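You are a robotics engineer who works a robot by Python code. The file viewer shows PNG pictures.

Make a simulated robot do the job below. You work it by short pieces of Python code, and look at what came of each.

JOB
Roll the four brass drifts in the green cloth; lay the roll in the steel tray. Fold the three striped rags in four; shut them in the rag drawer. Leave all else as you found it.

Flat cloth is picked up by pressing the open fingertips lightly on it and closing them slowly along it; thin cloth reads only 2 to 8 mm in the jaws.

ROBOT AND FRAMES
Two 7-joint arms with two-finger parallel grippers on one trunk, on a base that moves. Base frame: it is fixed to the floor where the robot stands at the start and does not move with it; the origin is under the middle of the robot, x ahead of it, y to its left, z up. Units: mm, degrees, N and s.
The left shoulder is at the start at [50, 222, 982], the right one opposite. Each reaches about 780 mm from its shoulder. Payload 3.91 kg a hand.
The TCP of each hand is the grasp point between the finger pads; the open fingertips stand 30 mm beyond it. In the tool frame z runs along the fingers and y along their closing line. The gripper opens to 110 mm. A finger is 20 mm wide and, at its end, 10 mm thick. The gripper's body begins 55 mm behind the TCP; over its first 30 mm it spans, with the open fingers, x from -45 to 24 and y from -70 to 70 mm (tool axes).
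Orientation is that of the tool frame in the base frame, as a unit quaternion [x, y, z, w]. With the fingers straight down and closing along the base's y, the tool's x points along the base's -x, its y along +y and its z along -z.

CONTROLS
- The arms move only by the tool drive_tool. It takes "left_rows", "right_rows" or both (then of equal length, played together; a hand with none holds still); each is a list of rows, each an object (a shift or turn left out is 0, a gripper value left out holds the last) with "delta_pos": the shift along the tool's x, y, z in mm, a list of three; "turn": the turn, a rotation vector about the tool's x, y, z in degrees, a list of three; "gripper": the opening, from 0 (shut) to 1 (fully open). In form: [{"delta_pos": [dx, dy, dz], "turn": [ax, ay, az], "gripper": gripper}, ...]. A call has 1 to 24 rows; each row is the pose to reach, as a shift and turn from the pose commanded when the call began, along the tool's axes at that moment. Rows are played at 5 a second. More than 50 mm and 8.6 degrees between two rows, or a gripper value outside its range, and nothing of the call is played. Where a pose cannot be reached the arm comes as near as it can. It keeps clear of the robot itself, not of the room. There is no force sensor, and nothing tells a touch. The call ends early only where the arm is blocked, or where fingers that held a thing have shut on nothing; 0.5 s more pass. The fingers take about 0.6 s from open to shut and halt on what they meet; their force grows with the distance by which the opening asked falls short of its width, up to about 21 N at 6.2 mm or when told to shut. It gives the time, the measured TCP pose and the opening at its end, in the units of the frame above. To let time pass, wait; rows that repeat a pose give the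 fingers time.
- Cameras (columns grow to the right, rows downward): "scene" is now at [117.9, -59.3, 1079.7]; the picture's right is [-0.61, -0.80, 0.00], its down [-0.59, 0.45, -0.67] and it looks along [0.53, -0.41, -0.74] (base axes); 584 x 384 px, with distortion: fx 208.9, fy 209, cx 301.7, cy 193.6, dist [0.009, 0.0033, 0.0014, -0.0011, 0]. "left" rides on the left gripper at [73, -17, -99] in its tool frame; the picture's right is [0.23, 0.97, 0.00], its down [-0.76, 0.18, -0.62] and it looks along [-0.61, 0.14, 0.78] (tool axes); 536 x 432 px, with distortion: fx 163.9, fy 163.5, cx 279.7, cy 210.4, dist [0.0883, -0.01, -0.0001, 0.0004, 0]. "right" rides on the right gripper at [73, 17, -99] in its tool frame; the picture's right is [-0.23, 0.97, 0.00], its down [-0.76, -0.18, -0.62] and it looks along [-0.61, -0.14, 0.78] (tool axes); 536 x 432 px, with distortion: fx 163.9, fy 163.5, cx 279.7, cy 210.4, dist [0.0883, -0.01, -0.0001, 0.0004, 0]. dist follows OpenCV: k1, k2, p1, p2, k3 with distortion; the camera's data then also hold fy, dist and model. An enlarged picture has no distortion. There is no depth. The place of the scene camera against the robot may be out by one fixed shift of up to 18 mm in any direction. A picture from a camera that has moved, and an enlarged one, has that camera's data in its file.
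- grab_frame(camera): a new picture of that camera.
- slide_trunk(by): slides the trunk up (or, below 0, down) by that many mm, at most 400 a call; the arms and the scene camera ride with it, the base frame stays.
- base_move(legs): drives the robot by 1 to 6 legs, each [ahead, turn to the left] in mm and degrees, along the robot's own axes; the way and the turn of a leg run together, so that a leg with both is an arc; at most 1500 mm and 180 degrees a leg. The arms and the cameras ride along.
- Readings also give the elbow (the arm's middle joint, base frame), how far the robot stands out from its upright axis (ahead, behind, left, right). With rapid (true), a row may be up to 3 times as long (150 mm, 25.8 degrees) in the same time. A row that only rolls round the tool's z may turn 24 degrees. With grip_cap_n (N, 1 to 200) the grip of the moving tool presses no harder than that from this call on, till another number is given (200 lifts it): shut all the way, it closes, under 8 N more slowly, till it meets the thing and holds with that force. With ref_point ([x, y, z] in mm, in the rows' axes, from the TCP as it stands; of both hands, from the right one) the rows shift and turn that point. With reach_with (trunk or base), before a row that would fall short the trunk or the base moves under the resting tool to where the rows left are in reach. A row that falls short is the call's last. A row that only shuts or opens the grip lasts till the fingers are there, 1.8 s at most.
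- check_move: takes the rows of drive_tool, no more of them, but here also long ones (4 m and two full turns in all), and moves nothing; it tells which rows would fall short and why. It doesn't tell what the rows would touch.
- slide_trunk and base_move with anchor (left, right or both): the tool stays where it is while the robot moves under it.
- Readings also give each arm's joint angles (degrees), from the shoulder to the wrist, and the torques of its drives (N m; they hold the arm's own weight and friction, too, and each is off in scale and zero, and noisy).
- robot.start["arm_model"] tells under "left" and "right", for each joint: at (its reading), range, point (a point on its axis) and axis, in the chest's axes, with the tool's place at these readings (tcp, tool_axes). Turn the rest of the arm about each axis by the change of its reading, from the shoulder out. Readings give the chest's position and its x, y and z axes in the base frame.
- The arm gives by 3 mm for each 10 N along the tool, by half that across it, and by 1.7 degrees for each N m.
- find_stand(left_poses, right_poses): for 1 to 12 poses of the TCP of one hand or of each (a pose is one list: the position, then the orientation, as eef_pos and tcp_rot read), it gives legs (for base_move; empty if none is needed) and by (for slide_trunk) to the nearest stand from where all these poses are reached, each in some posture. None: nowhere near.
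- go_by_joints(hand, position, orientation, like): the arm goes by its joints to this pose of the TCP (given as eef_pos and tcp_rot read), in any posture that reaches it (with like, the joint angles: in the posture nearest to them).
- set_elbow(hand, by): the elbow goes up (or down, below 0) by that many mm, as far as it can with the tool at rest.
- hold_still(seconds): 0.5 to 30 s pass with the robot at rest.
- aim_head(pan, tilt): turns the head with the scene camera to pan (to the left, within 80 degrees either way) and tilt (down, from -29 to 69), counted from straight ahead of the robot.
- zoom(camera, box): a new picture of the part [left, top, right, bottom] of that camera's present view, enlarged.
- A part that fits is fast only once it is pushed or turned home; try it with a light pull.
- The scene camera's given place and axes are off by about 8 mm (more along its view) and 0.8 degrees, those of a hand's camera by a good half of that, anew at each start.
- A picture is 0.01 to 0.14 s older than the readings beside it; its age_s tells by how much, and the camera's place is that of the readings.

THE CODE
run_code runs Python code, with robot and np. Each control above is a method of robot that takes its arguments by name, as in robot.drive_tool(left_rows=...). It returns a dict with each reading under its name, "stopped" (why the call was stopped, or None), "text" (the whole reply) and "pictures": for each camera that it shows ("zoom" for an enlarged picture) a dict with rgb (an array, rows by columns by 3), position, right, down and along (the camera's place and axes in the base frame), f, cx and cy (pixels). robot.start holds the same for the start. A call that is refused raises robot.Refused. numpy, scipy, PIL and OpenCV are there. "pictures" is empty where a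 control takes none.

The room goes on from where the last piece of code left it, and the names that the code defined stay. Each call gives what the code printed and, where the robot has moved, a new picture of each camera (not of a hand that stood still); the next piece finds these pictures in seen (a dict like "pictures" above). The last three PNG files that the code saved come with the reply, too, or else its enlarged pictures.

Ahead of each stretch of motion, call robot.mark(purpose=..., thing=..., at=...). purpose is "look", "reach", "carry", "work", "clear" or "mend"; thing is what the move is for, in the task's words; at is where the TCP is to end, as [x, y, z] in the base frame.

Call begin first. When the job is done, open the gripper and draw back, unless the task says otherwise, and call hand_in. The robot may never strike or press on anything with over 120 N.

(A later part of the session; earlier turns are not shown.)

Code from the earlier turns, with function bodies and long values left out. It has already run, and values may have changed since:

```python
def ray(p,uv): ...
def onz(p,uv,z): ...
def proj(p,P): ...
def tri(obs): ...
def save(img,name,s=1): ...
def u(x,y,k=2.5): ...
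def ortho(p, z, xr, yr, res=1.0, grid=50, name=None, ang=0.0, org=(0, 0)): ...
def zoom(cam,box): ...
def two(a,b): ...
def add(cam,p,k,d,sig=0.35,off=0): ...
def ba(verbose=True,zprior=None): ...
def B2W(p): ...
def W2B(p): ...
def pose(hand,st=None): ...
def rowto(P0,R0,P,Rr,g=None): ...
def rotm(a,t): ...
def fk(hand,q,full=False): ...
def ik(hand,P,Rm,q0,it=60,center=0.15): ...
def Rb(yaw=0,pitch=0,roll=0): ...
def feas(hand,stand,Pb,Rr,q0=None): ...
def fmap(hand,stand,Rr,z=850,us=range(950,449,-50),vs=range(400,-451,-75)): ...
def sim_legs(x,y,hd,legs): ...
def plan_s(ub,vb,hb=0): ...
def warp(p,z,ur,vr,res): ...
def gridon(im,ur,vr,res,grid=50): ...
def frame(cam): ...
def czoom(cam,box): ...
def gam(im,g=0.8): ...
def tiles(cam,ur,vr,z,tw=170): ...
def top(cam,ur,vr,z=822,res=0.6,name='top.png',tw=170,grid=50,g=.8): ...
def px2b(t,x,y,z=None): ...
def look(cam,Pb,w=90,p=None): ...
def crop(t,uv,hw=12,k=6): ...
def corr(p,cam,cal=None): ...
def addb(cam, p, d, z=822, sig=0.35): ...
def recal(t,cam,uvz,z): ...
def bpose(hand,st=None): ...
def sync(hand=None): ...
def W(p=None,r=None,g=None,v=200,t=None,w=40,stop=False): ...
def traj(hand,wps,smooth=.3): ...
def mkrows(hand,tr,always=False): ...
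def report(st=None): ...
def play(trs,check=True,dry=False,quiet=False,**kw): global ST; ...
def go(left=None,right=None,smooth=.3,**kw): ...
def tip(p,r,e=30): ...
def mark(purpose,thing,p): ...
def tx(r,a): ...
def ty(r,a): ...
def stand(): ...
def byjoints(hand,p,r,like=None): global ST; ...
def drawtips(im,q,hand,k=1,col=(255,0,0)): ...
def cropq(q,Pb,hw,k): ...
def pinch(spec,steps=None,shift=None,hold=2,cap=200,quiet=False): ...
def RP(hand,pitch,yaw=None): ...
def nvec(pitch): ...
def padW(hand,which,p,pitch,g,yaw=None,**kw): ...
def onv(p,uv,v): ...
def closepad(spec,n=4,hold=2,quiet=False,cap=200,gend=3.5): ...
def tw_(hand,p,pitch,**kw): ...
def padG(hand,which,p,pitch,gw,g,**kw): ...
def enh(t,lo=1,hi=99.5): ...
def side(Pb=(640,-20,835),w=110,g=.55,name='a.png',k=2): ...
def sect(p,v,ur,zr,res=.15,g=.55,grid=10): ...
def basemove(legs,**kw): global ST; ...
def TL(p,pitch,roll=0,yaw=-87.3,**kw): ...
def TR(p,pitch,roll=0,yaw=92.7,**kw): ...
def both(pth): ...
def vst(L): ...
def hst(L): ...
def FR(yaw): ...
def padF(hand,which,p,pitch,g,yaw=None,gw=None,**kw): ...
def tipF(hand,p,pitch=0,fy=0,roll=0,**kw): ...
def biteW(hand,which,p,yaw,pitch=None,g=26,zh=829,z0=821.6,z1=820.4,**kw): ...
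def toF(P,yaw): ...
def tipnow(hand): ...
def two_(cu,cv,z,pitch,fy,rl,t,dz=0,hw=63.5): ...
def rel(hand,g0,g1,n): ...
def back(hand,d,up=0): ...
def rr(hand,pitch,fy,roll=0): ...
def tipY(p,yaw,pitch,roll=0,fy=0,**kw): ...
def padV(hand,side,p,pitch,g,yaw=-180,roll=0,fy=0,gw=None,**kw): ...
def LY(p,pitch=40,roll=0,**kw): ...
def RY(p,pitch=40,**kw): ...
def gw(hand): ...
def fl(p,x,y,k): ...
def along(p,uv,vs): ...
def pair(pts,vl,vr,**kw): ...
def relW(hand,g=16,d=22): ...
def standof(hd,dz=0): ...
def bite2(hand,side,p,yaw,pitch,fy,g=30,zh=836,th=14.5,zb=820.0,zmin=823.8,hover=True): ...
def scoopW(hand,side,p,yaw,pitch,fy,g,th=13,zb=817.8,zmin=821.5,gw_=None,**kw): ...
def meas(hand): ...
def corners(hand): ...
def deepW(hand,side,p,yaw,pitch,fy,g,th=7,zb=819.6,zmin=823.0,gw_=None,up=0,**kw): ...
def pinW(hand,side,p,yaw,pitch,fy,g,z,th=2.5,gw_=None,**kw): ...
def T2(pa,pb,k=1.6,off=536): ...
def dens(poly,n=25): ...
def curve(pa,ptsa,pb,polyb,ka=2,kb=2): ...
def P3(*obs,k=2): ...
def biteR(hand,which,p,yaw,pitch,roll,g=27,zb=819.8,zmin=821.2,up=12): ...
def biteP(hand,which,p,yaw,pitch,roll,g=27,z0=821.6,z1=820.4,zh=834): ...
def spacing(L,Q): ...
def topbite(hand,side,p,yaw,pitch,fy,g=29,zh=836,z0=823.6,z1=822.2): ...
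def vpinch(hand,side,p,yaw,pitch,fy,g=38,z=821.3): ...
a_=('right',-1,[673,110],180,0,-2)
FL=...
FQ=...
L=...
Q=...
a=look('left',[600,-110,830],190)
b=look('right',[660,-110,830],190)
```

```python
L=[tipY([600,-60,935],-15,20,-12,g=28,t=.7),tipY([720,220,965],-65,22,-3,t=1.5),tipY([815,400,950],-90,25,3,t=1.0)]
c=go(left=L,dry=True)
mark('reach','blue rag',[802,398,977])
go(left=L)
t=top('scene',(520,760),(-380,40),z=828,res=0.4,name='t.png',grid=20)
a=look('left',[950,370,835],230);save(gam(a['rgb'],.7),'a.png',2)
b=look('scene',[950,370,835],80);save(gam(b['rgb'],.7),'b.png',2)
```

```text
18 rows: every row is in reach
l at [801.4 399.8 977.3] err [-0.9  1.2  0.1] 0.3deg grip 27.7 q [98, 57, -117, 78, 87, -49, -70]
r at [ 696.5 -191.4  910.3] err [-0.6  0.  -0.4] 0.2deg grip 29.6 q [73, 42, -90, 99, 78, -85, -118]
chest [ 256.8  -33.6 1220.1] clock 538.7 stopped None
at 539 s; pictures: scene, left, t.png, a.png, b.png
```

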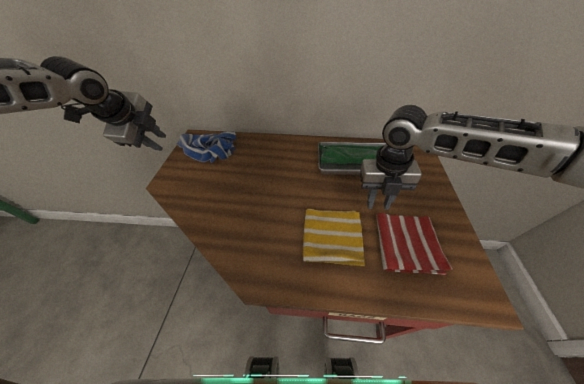

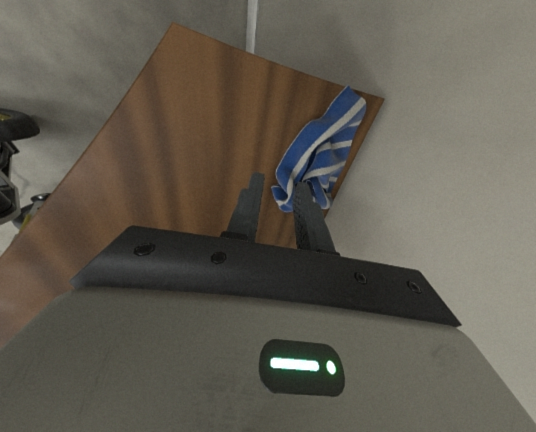

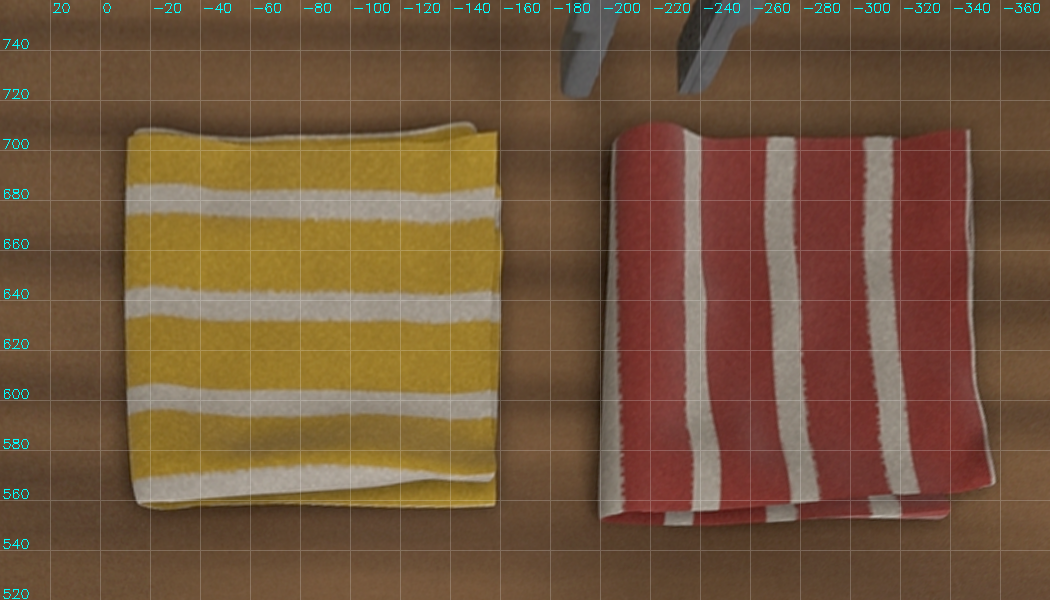

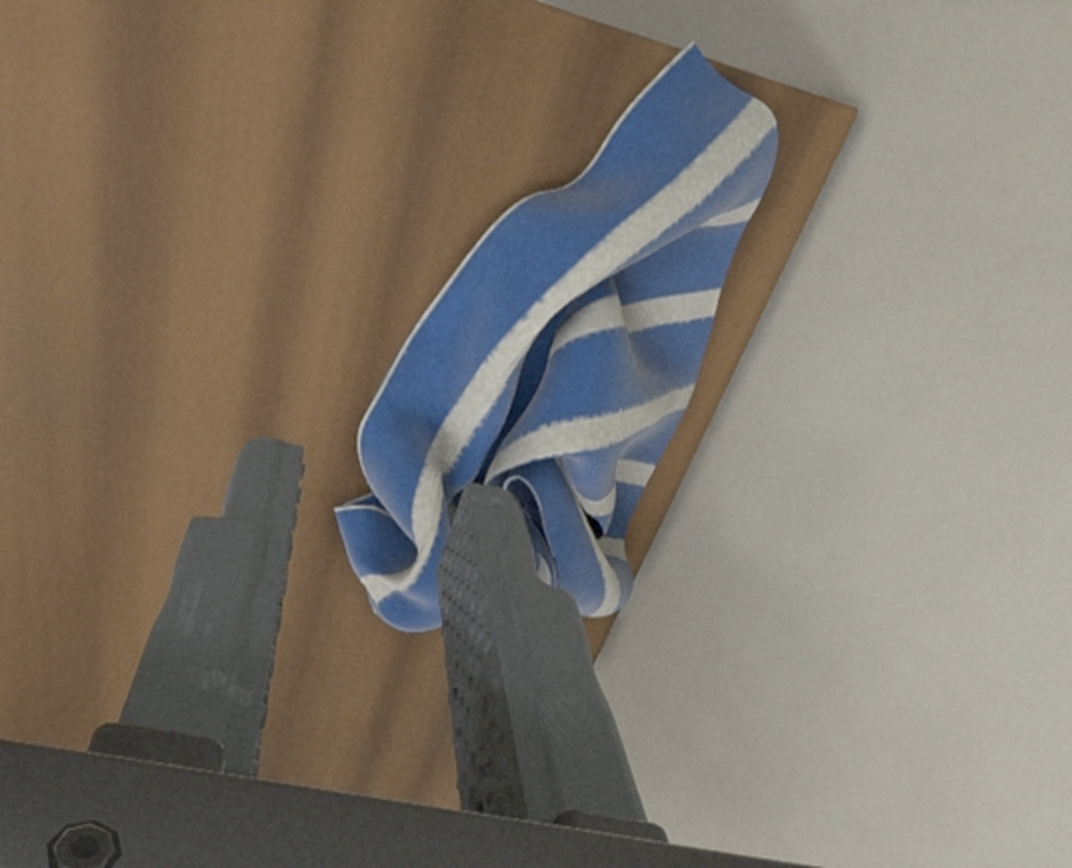

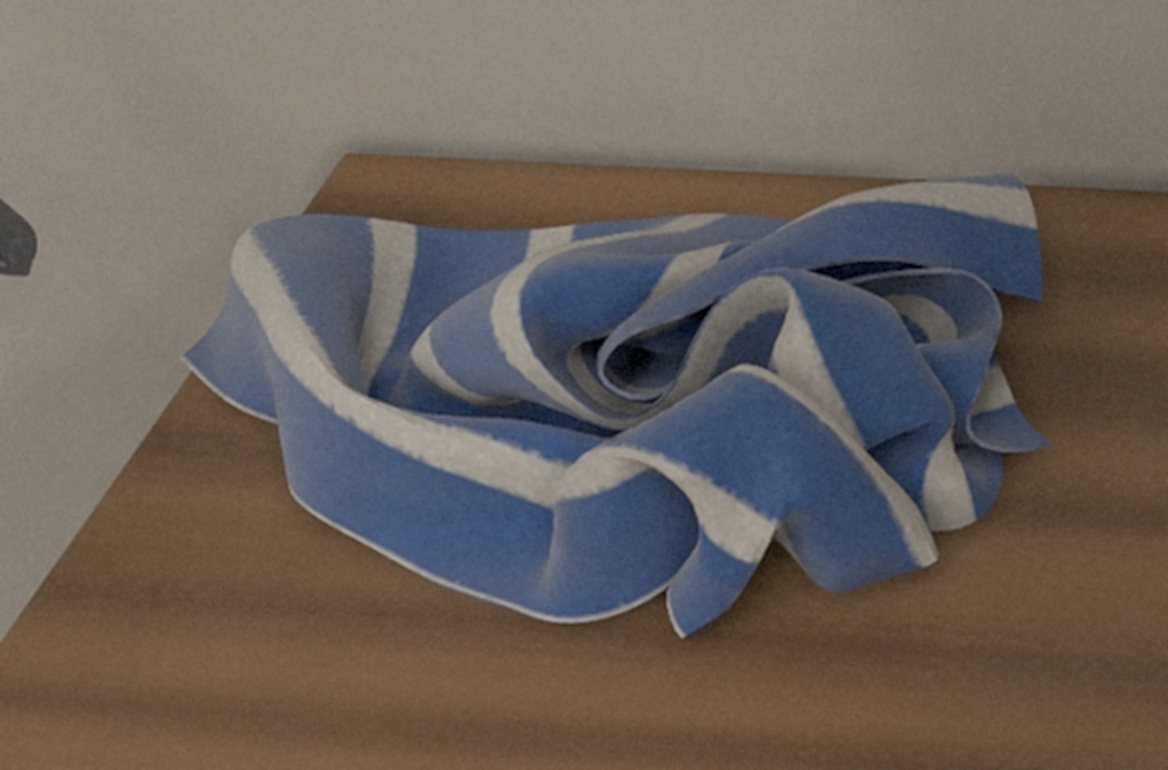

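```python
print('Q',P3((a,(335,508)),(b,(683,637))),'P',P3((a,(695,42)),(b,(183,357))))
a=look('left',[890,320,830],75);b=look('scene',[890,320,830],30)
save(hst([gam(a['rgb'],.7),gam(b['rgb'],.7)]),'a.png',1.6)
```

```text
Q (array([876.2, 325. , 820.2]), [1.0, 1.0]) P (array([970.5, 491. , 818.3]), [0.9, 0.9])
at 539 s; pictures: a.png
```

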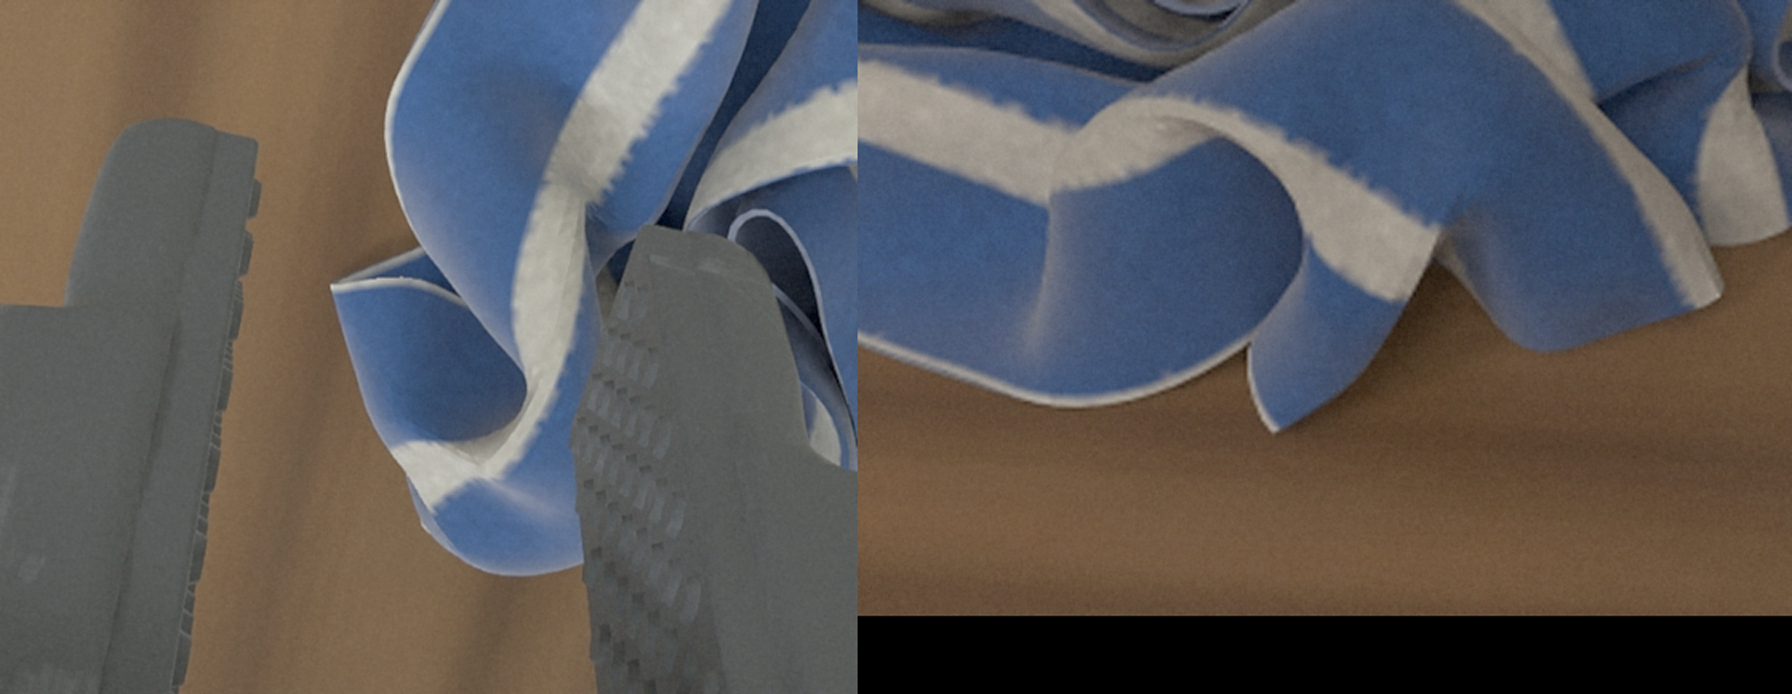

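```python
L=[tipY([850,330,945],-125,28,0,g=26,t=1.0),tipY([895,258,905],-165,32,0,t=1.1)]
c=go(left=L,dry=True)
mark('reach','corner of the blue rag',[879,258,930])
go(left=L)
a=look('left',[965,275,835],130);b=look('scene',[960,275,838],36)
save(gam(a['rgb'],.7),'a.png',2);save(gam(b['rgb'],.7),'b.png',2)
```

```text
12 rows: every row is in reach
l at [878.6 259.1 930.4] err [-0.5  1.1 -0. ] 0.1deg grip 27.7 q [91, 34, -120, 68, 79, -37, -122]
r at [ 696.4 -191.3  910.3] err [-0.7  0.1 -0.4] 0.2deg grip 29.6 q [73, 42, -90, 99, 77, -85, -118]
chest [ 256.9  -33.7 1221.1] clock 541.4 stopped None
at 541 s; pictures: scene, left, a.png, b.png
```

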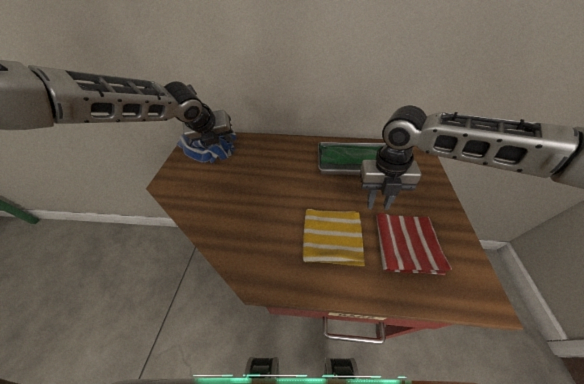

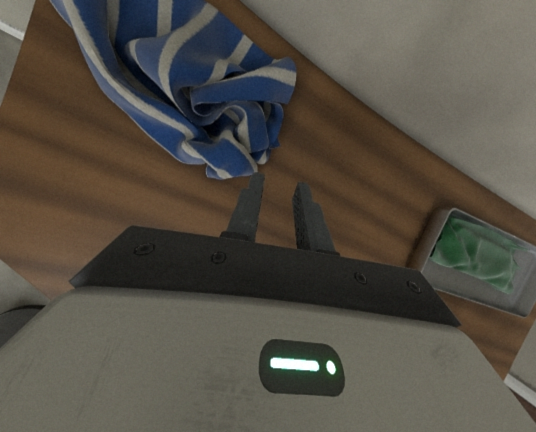

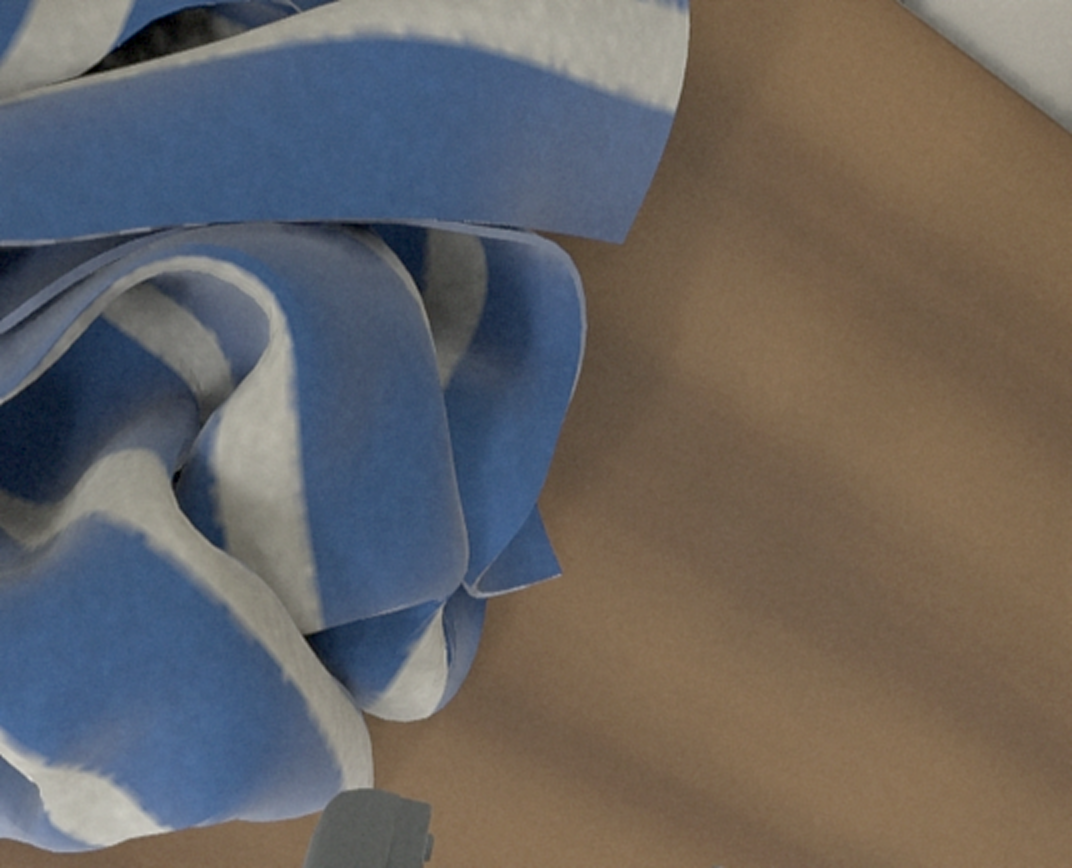

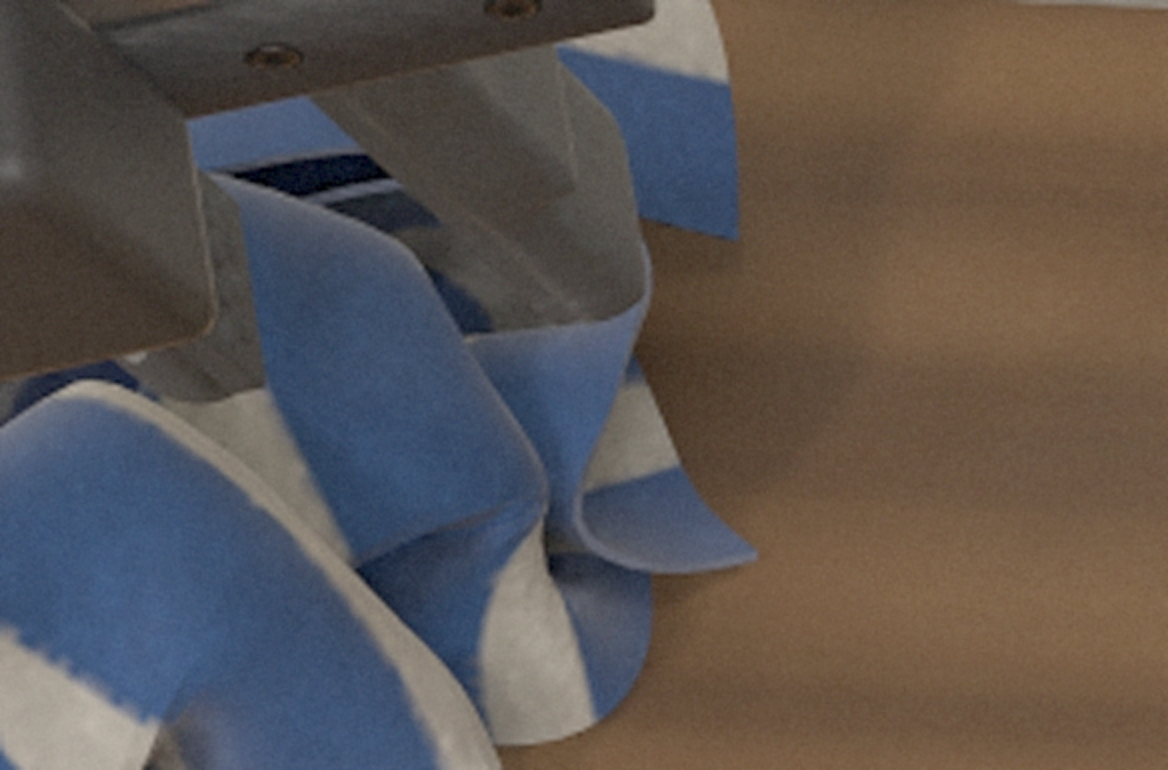

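```python
print('R',P3((a,(563,574)),(b,(757,556))),'S',P3((a,(625,243)),(b,(738,238))))
curve(a,[(540,583),(510,591),(485,596),(476,588),(495,560),(520,525),(540,500)],b,[(757,556),(720,570),(670,573),(620,563),(590,545),(580,510),(595,450),(625,380),(648,300),(650,255)])
curve(a,[(552,545),(540,510)],b,[(757,556),(715,515),(682,468),(650,390),(635,355)])
print(P3((a,(420,720)),(b,(540,742))), W2B(onz(a,[[485/2,630/2]],828)[0]))
```

```text
R (array([952.5, 259.2, 819.3]), [1.2, 1.2]) S (array([998.4, 271.9, 827.9]), [1.3, 1.3])
(540, 583) [([948.0, 263.2, 821.4], 0.0, [698.0, 571.0]), ([941.0, 266.4, 844.9], 0.1, [597.0, 444.0])]
(510, 591) [([943.5, 267.6, 825.5], 0.0, [640.0, 567.0]), ([939.7, 269.2, 839.0], 0.0, [584.0, 493.0])]
(485, 596) [([939.7, 271.0, 831.2], 0.5, [590.0, 545.0])]
(476, 588) [([940.8, 272.2, 829.9], 1.0, [590.0, 545.0])]
(495, 560) [([947.4, 271.3, 822.5], 0.0, [624.0, 564.0]), ([944.2, 272.4, 833.4], 0.0, [581.0, 505.0])]
(520, 525) [([957.0, 269.0, 813.5], 0.0, [688.0, 572.0]), ([949.5, 271.5, 836.7], 0.1, [594.0, 452.0])]
(540, 500) [([963.8, 267.1, 808.9], 0.0, [730.0, 566.0]), ([953.5, 270.4, 838.6], 0.1, [609.0, 416.0])]
(552, 545) [([954.2, 263.3, 823.6], 1.1, [715.0, 515.0])]
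(540, 510) [([960.0, 266.5, 818.5], 1.4, [715.0, 515.0])]
(array([919.5, 272.6, 820.8]), [0.7, 0.7]) [935.6 269.  828. ]
at 541 s; pictures: none, as the robot has not moved
```

```python
t=top('left',(850,1070),(240,510),z=838,res=0.3,name='t.png',grid=20,tw=150)
for pi_ in (30,35,40):
    w_=tipY([962,345,832],-180,pi_,0,fy=15)
    print(pi_,feas('left',(256.8,-33.6,1220,3.9),w_['p'],w_['r'],[91,34,-120,68,79,-37,-122]))
```

```text
30 (array([ 104.3,  -22. , -125. ,    3. ,   -0.8,  114. ,   83.1]), np.float64(675.1400005138423), 1.0)
35 (array([  68.1,    8.9,  -99.7,    3. ,  100.7,  -34.7, -171. ]), np.float64(33.794085625926364), 1.0)
40 (array([  67.5,   13.4,  -88.7,   11.4,   77.7,  -28.8, -162.7]), np.float64(3.560133055897144), 9.321167407471705)
at 541 s; pictures: t.png
```

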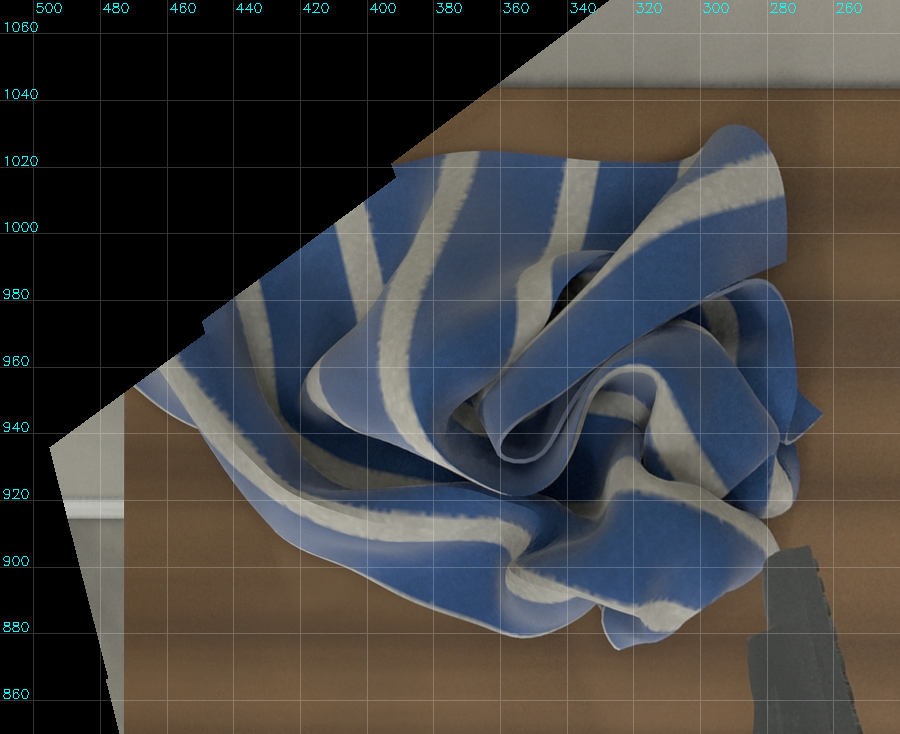

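```python
L=[tipY([925,330,892],-180,42,0,fy=25,g=74,t=1.0),tipY([950,347,860],-180,43,0,fy=25,t=.5),tipY([950,347,837],-180,43,0,fy=25,t=.45,stop=True),tipY([850,270,836],-180,42,0,fy=25,t=1.2)]
c=go(left=L,dry=True)
mark('carry','blue rag',[660,130,860])
go(left=L)
t=top('left',(740,1020),(140,460),z=835,res=0.35,name='t.png',grid=20,tw=150)
```

```text
20 rows: every row is in reach
l at [831.6 263.2 858.2] err [-0.2  1.6 -0.1] 0.4deg grip 74.1 q [83, 31, -124, 78, 36, -50, -74]
r at [ 696.4 -191.2  910.3] err [-0.7  0.2 -0.4] 0.2deg grip 29.6 q [73, 42, -90, 99, 78, -85, -118]
chest [ 256.9  -33.6 1220.4] clock 545.9 stopped None
at 546 s; pictures: scene, left, t.png
```

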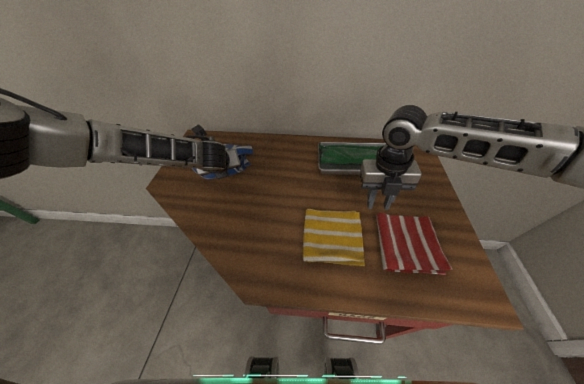

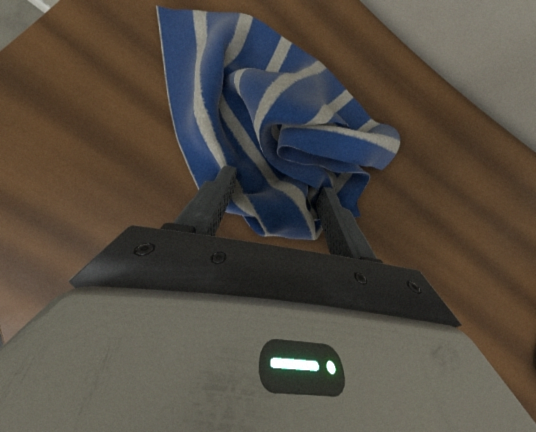

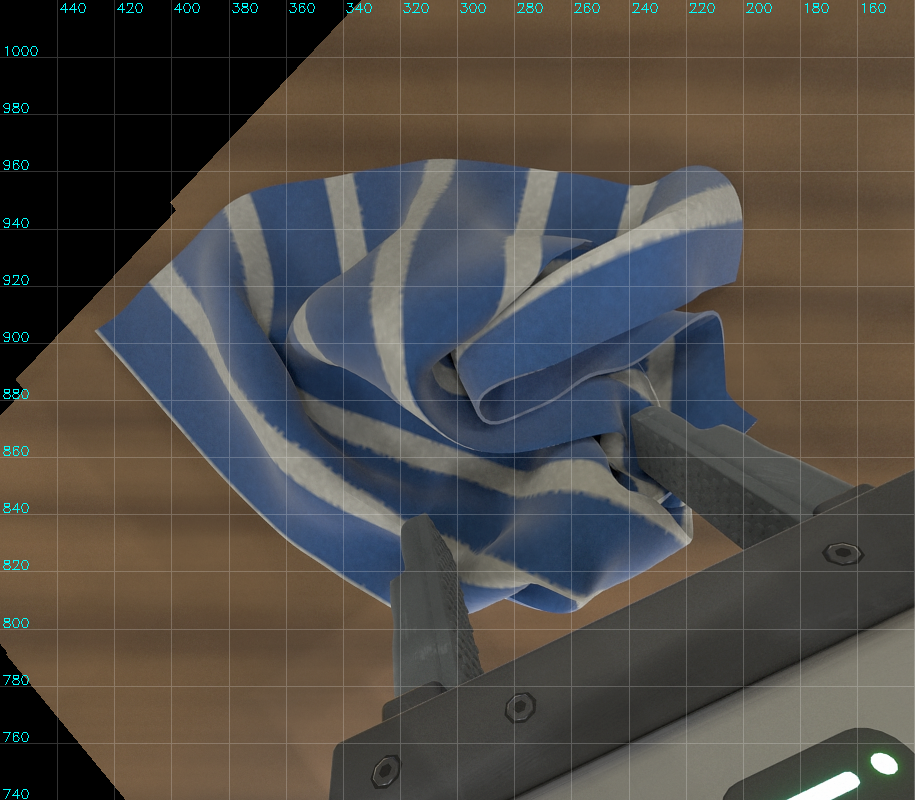

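```python
L=[tipY([848,269,832],-180,42,0,fy=25,t=.3),tipY([730,190,831.5],-180,39,0,fy=22,t=1.3),tipY([625,122,831],-180,35,0,fy=18,t=1.2)]
c=go(left=L,dry=True)
go(left=L)
t=top('left',(540,820),(0,320),z=835,res=0.35,name='t.png',grid=20,tw=150)
```

```text
16 rows: every row is in reach
l at [608.  116.9 855.8] err [-0.6  0.2  0.2] 0.3deg grip 74.1 q [77, 28, -125, 122, 25, -85, -51]
r at [ 696.4 -191.3  910.4] err [-0.7  0.1 -0.3] 0.2deg grip 29.6 q [73, 42, -90, 99, 78, -85, -118]
chest [ 256.8  -33.6 1220.1] clock 549.5 stopped None
at 550 s; pictures: scene, left, t.png
```

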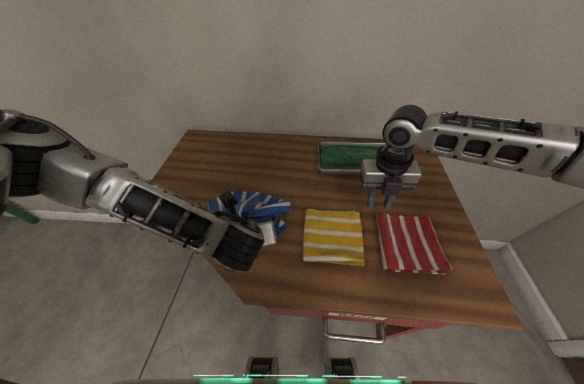

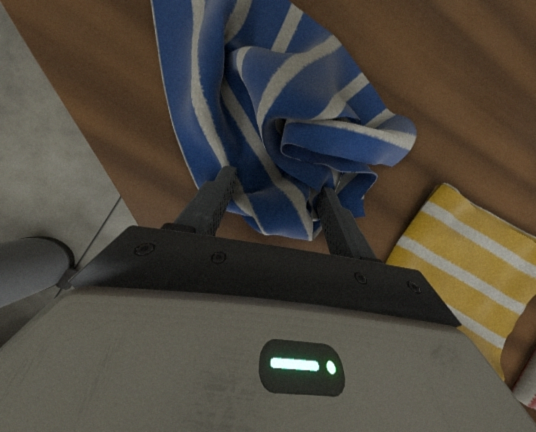

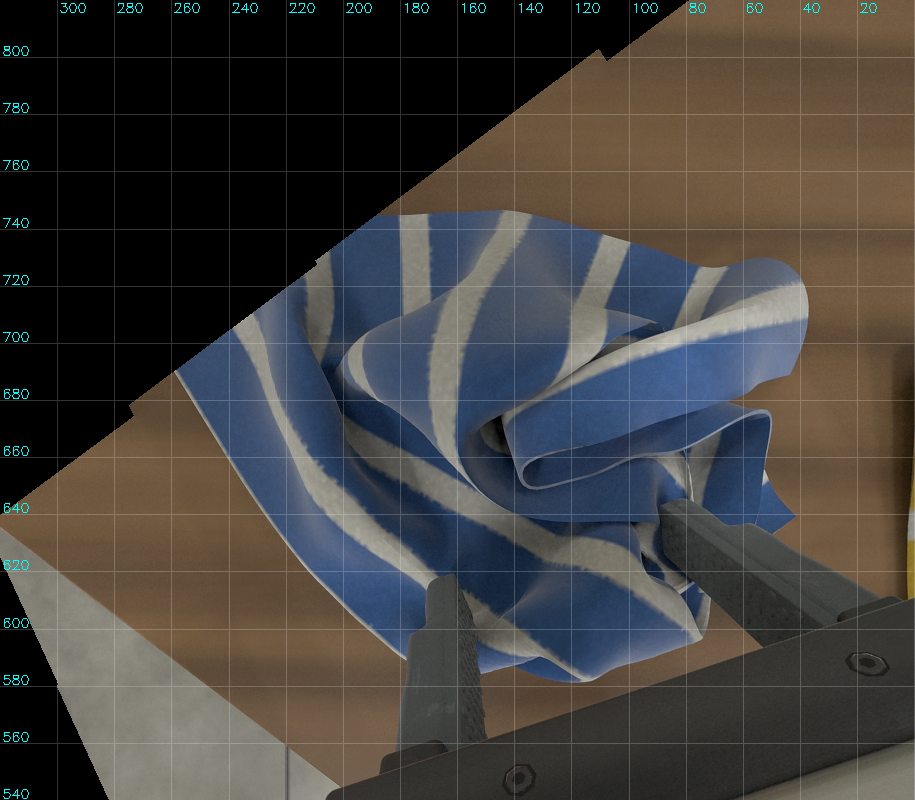

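```python
L=[tipY([612,118,872],-180,33,0,fy=18,g=70,t=.5),tipY([650,200,900],-125,18,0,g=40,t=1.2),tipY([705,268,872],-62,0,0,g=28,t=1.5)]
Q=[W(t=1.0),tipY([705,-100,885],180,-2,10,g=30,t=.8),tipY([708,-5,868],180,0,25,g=30,t=.9)]
c=go(left=L,right=Q,dry=True)
mark('reach','back corners of the blue rag',[705,130,900])
go(left=L,right=Q)
a=look('left',[710,262,825],130);c=look('right',[705,45,835],130);b=look('scene',[705,55,835],45);b2=look('scene',[710,255,828],45)
save(hst([gam(a['rgb'],.7),gam(b2['rgb'],.7)]),'a.png',1.5);save(hst([gam(c['rgb'],.6),gam(b['rgb'],.7)]),'b.png',1.5)
```

```text
19 rows: every row is in reach
l at [704.4 268.6 902.1] err [-0.6  0.6  0.1] 0.3deg grip 28.1 q [81, 50, -101, 91, 84, -72, -24]
r at [707.7 -17.2 895.7] err [-0.3  0.4  0.5] 0.4deg grip 29.6 q [64, 27, -83, 90, 77, -62, -116]
chest [ 256.7  -33.5 1220.2] clock 553.9 stopped None
at 554 s; pictures: scene, right, left, a.png, b.png
```

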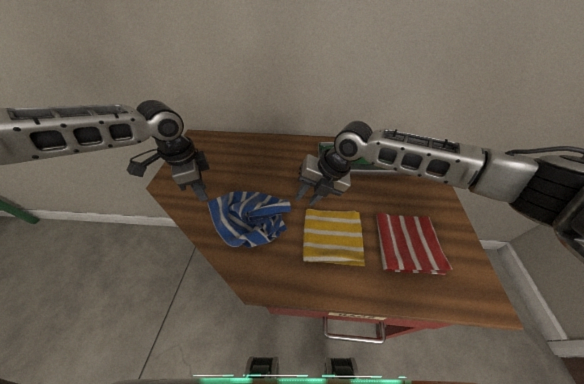

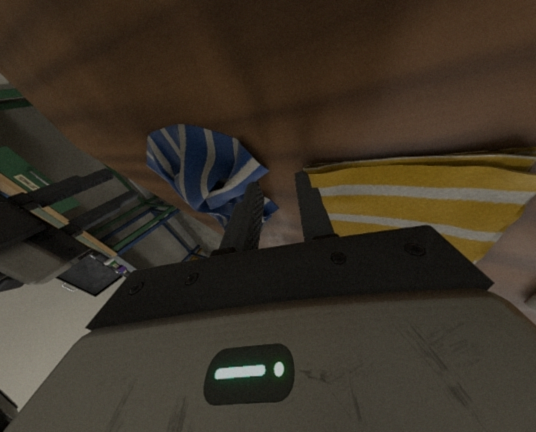

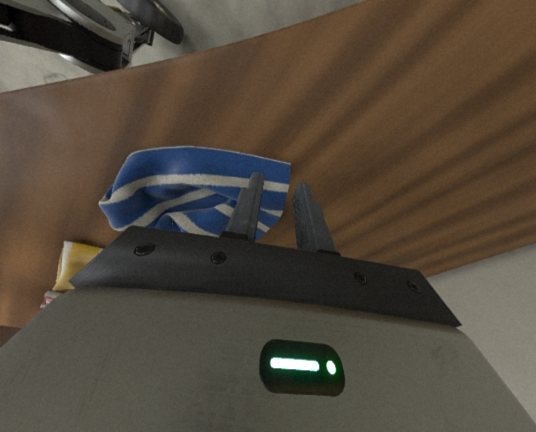

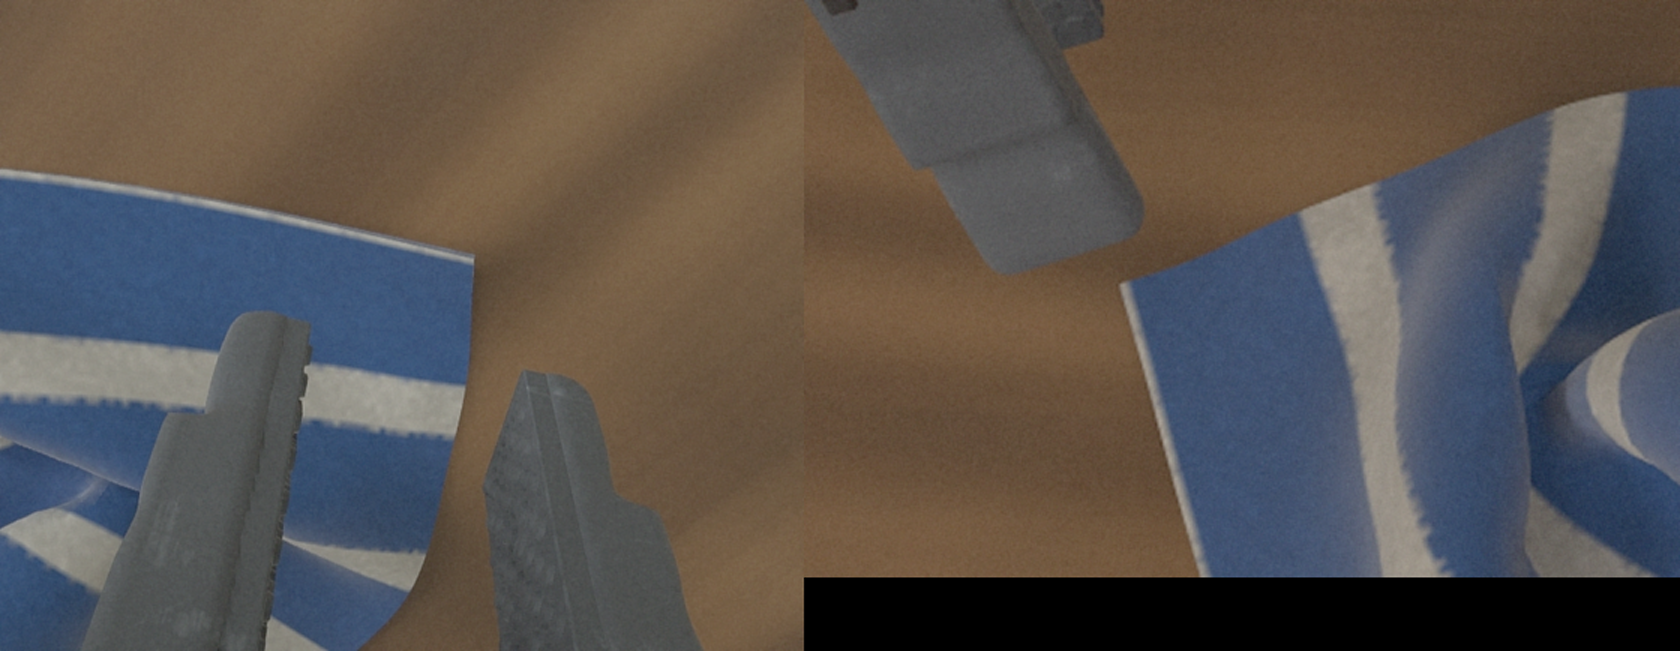

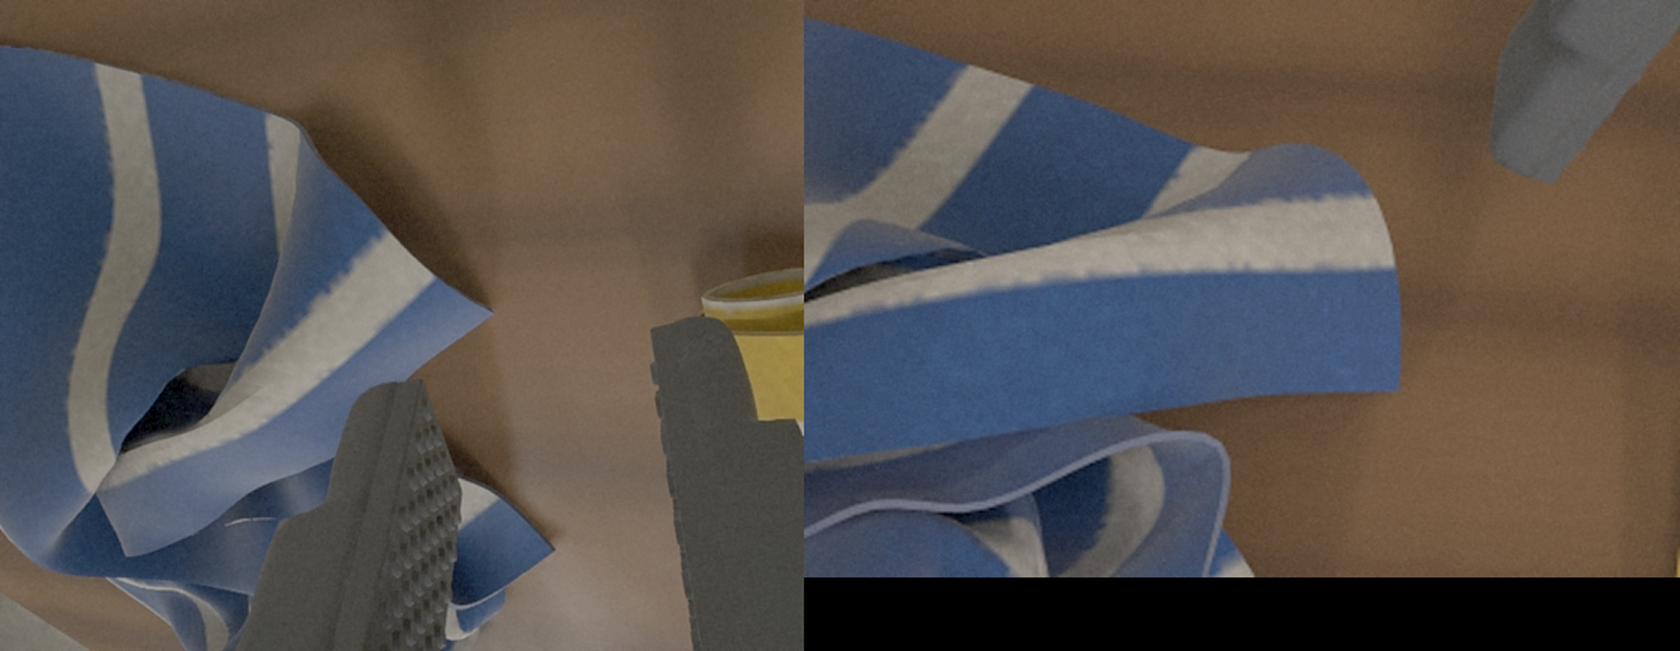

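```python
o=lambda q:(q[0]-804,q[1])
print('P',P3((a,(474,257)),(b2,o((1120,285))),k=1.5))
print('P s1',P3((a,(465,385)),(b2,o((1298,212))),k=1.5),P3((a,(458,437)),(b2,o((1375,183))),k=1.5))
print('P s2',P3((a,(425,553)),(b2,o((1550,113))),k=1.5))
curve(a,[(380,237),(280,213),(150,190)],b2,[o((1120,285)),o((1160,420)),o((1205,575))],1.5,1.5)
print('S',P3((c,(493,311)),(b,o((1398,390))),k=1.5))
print('S s1',P3((c,(435,275)),(b,o((1395,268))),k=1.5),P3((c,(392,233)),(b,o((1372,196))),k=1.5))
curve(c,[(460,337),(415,375),(330,460)],b,[o((1398,390)),o((1280,393)),o((1140,413)),o((1000,433)),o((810,462))],1.5,1.5)
curve(c,[(360,320),(300,375)],b,[o((1395,268)),o((1200,270)),o((1050,280)),o((900,303)),o((810,325))],1.5,1.5)
```

```text
P (array([712.8, 277.8, 822.6]), [0.8, 0.8])
P s1 (array([730.6, 257.2, 819.6]), [0.8, 0.8]) (array([737.8, 247.4, 819. ]), [0.6, 0.6])
P s2 (array([751.1, 222.6, 822.3]), [0.5, 0.5])
(380, 237) [([698.1, 268.8, 819.7], 0.2, [345.0, 382.0])]
(280, 213) [([682.5, 259.6, 817.4], 0.2, [374.0, 482.0])]
(150, 190) [([663.8, 248.5, 821.0], 1.4, [401.0, 575.0])]
S (array([699.2,  32.7, 821.2]), [0.7, 0.7])
S s1 (array([712.3,  34.1, 833.2]), [0.7, 0.7]) (array([721.9,  38. , 836.7]), [0.2, 0.2])
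(460, 337) [([695.7, 40.0, 824.6], 0.3, [537.0, 391.0])]
(415, 375) [([690.6, 49.4, 830.3], 0.1, [465.0, 395.0])]
(330, 460) [([677.4, 68.6, 842.2], 0.1, [308.0, 417.0])]
(360, 320) [([706.7, 50.7, 838.2], 0.0, [466.0, 269.0])]
(300, 375) [([699.7, 62.6, 846.1], 0.1, [372.0, 272.0])]
at 554 s; pictures: none, as the robot has not moved
```

```python
pin=[704.5,255.4];k=dict(yaw=-50,stop=True)
L=[padF('left',-1,pin+[832],-3,27,yaw=-50,t=.9),padF('left',-1,pin+[820.2],-3,27,t=.5,**k),padF('left',-1,pin+[819.8],-3,13,t=.9,**k),padF('left',-1,pin+[820.0],-3,0,gw=5,t=.7,**k),W(t=.4,stop=True)]
kq=dict(yaw=180,roll=45,fy=12)
Q=[padV('right',-1,[723,20,838],0,32,t=.9,**kq),padV('right',-1,[722,26,828.3],0,32,t=.35,**kq),padV('right',-1,[717.5,47,828.3],0,32,t=.6,stop=True,**kq),padV('right',-1,[717.5,47,828.3],0,0,gw=2,t=1.0,stop=True,**kq),W(t=.4,stop=True)]
c=go(left=L,right=Q,dry=True)
go(left=L,right=Q)
a=look('left',tipnow('left'),100);c=look('right',tipnow('right'),100)
save(hst([gam(a['rgb'],.7),gam(c['rgb'],.6)]),'a.png',1.4)
```

```text
20 rows: every row is in reach
l at [707.4 259.5 851.2] err [-0.2  1.4  1.4] 0.2deg grip 3.5 q [75, 45, -102, 82, 85, -67, -15]
r at [721.1  27.8 851.3] err [-0.7  0.8  1.1] 0.5deg grip 8.2 q [52, 19, -73, 68, 98, -55, -158]
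chest [ 256.3  -33.5 1220.9] clock 558.0 stopped None
at 558 s; pictures: scene, right, left, a.png
```

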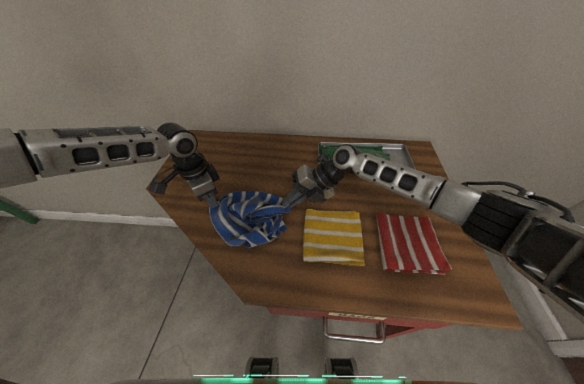

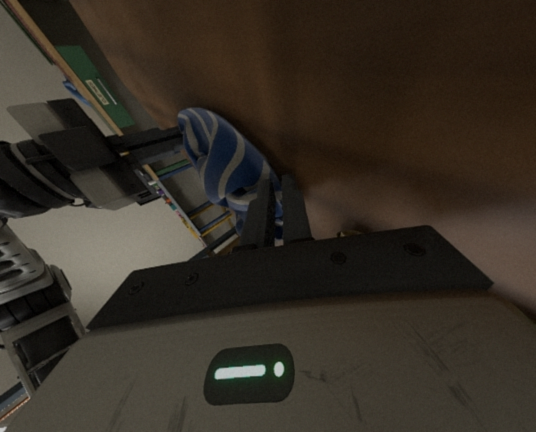

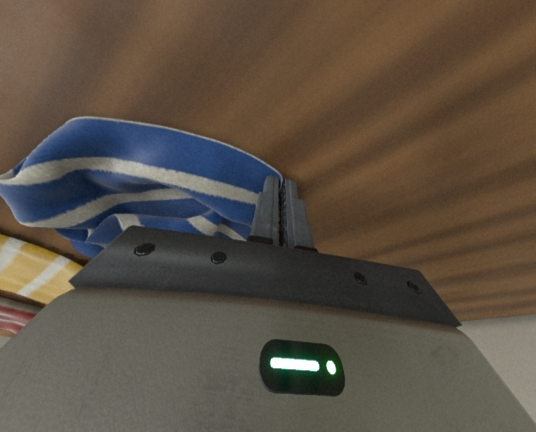

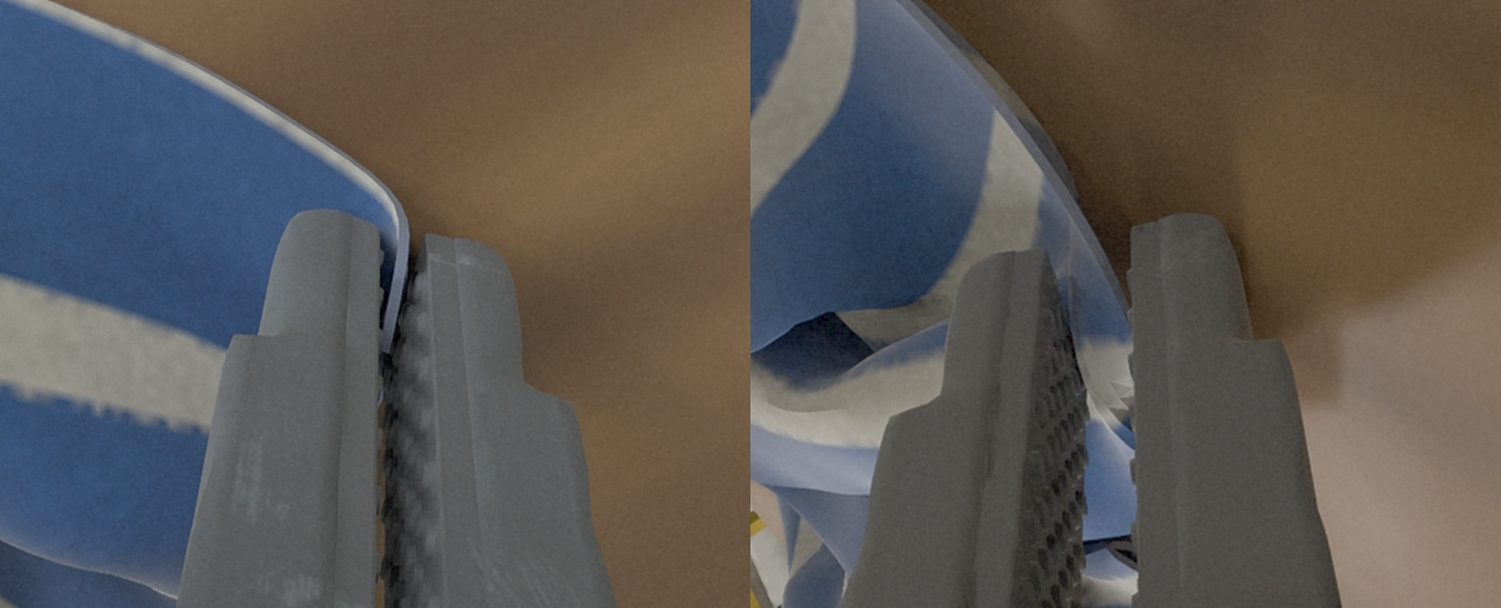

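```python
mark('carry','blue rag',[660,185,1145])
L=[tipY([706,254,860],-52,-2,-2,t=.7),tipY([722,250,930],-80,0,-3,t=.8)]
Q=[tipY([712,48,865],180,0,36,fy=12,t=.7),tipY([680,55,930],180,0,22,fy=18,t=.8)]
c=go(left=L,right=Q,dry=True);print(spacing(L,Q))
go(left=L,right=Q)
a=look('left',tipnow('left'),120);c=look('right',tipnow('right'),120)
save(hst([gam(a['rgb'],.7),gam(c['rgb'],.6)]),'a.png',1.4)
b=look('scene',[690,150,880],150);save(gam(b['rgb'],.7),'b.png',1.8)
```

```text
9 rows: every row is in reach
[209, 208, 207, 206, 203, 201, 200, 199, 199]
l at [721.6 253.2 960. ] err [-0.4  1.6  0. ] 0.2deg grip 2.0 q [87, 49, -99, 90, 90, -77, -43]
r at [683.3  44.8 957.6] err [-0.1  0.5 -0.2] 0.3deg grip 8.6 q [73, 16, -84, 86, 86, -72, -126]
chest [ 256.8  -33.5 1220.6] clock 560.3 stopped None
at 560 s; pictures: scene, right, left, a.png, b.png
```

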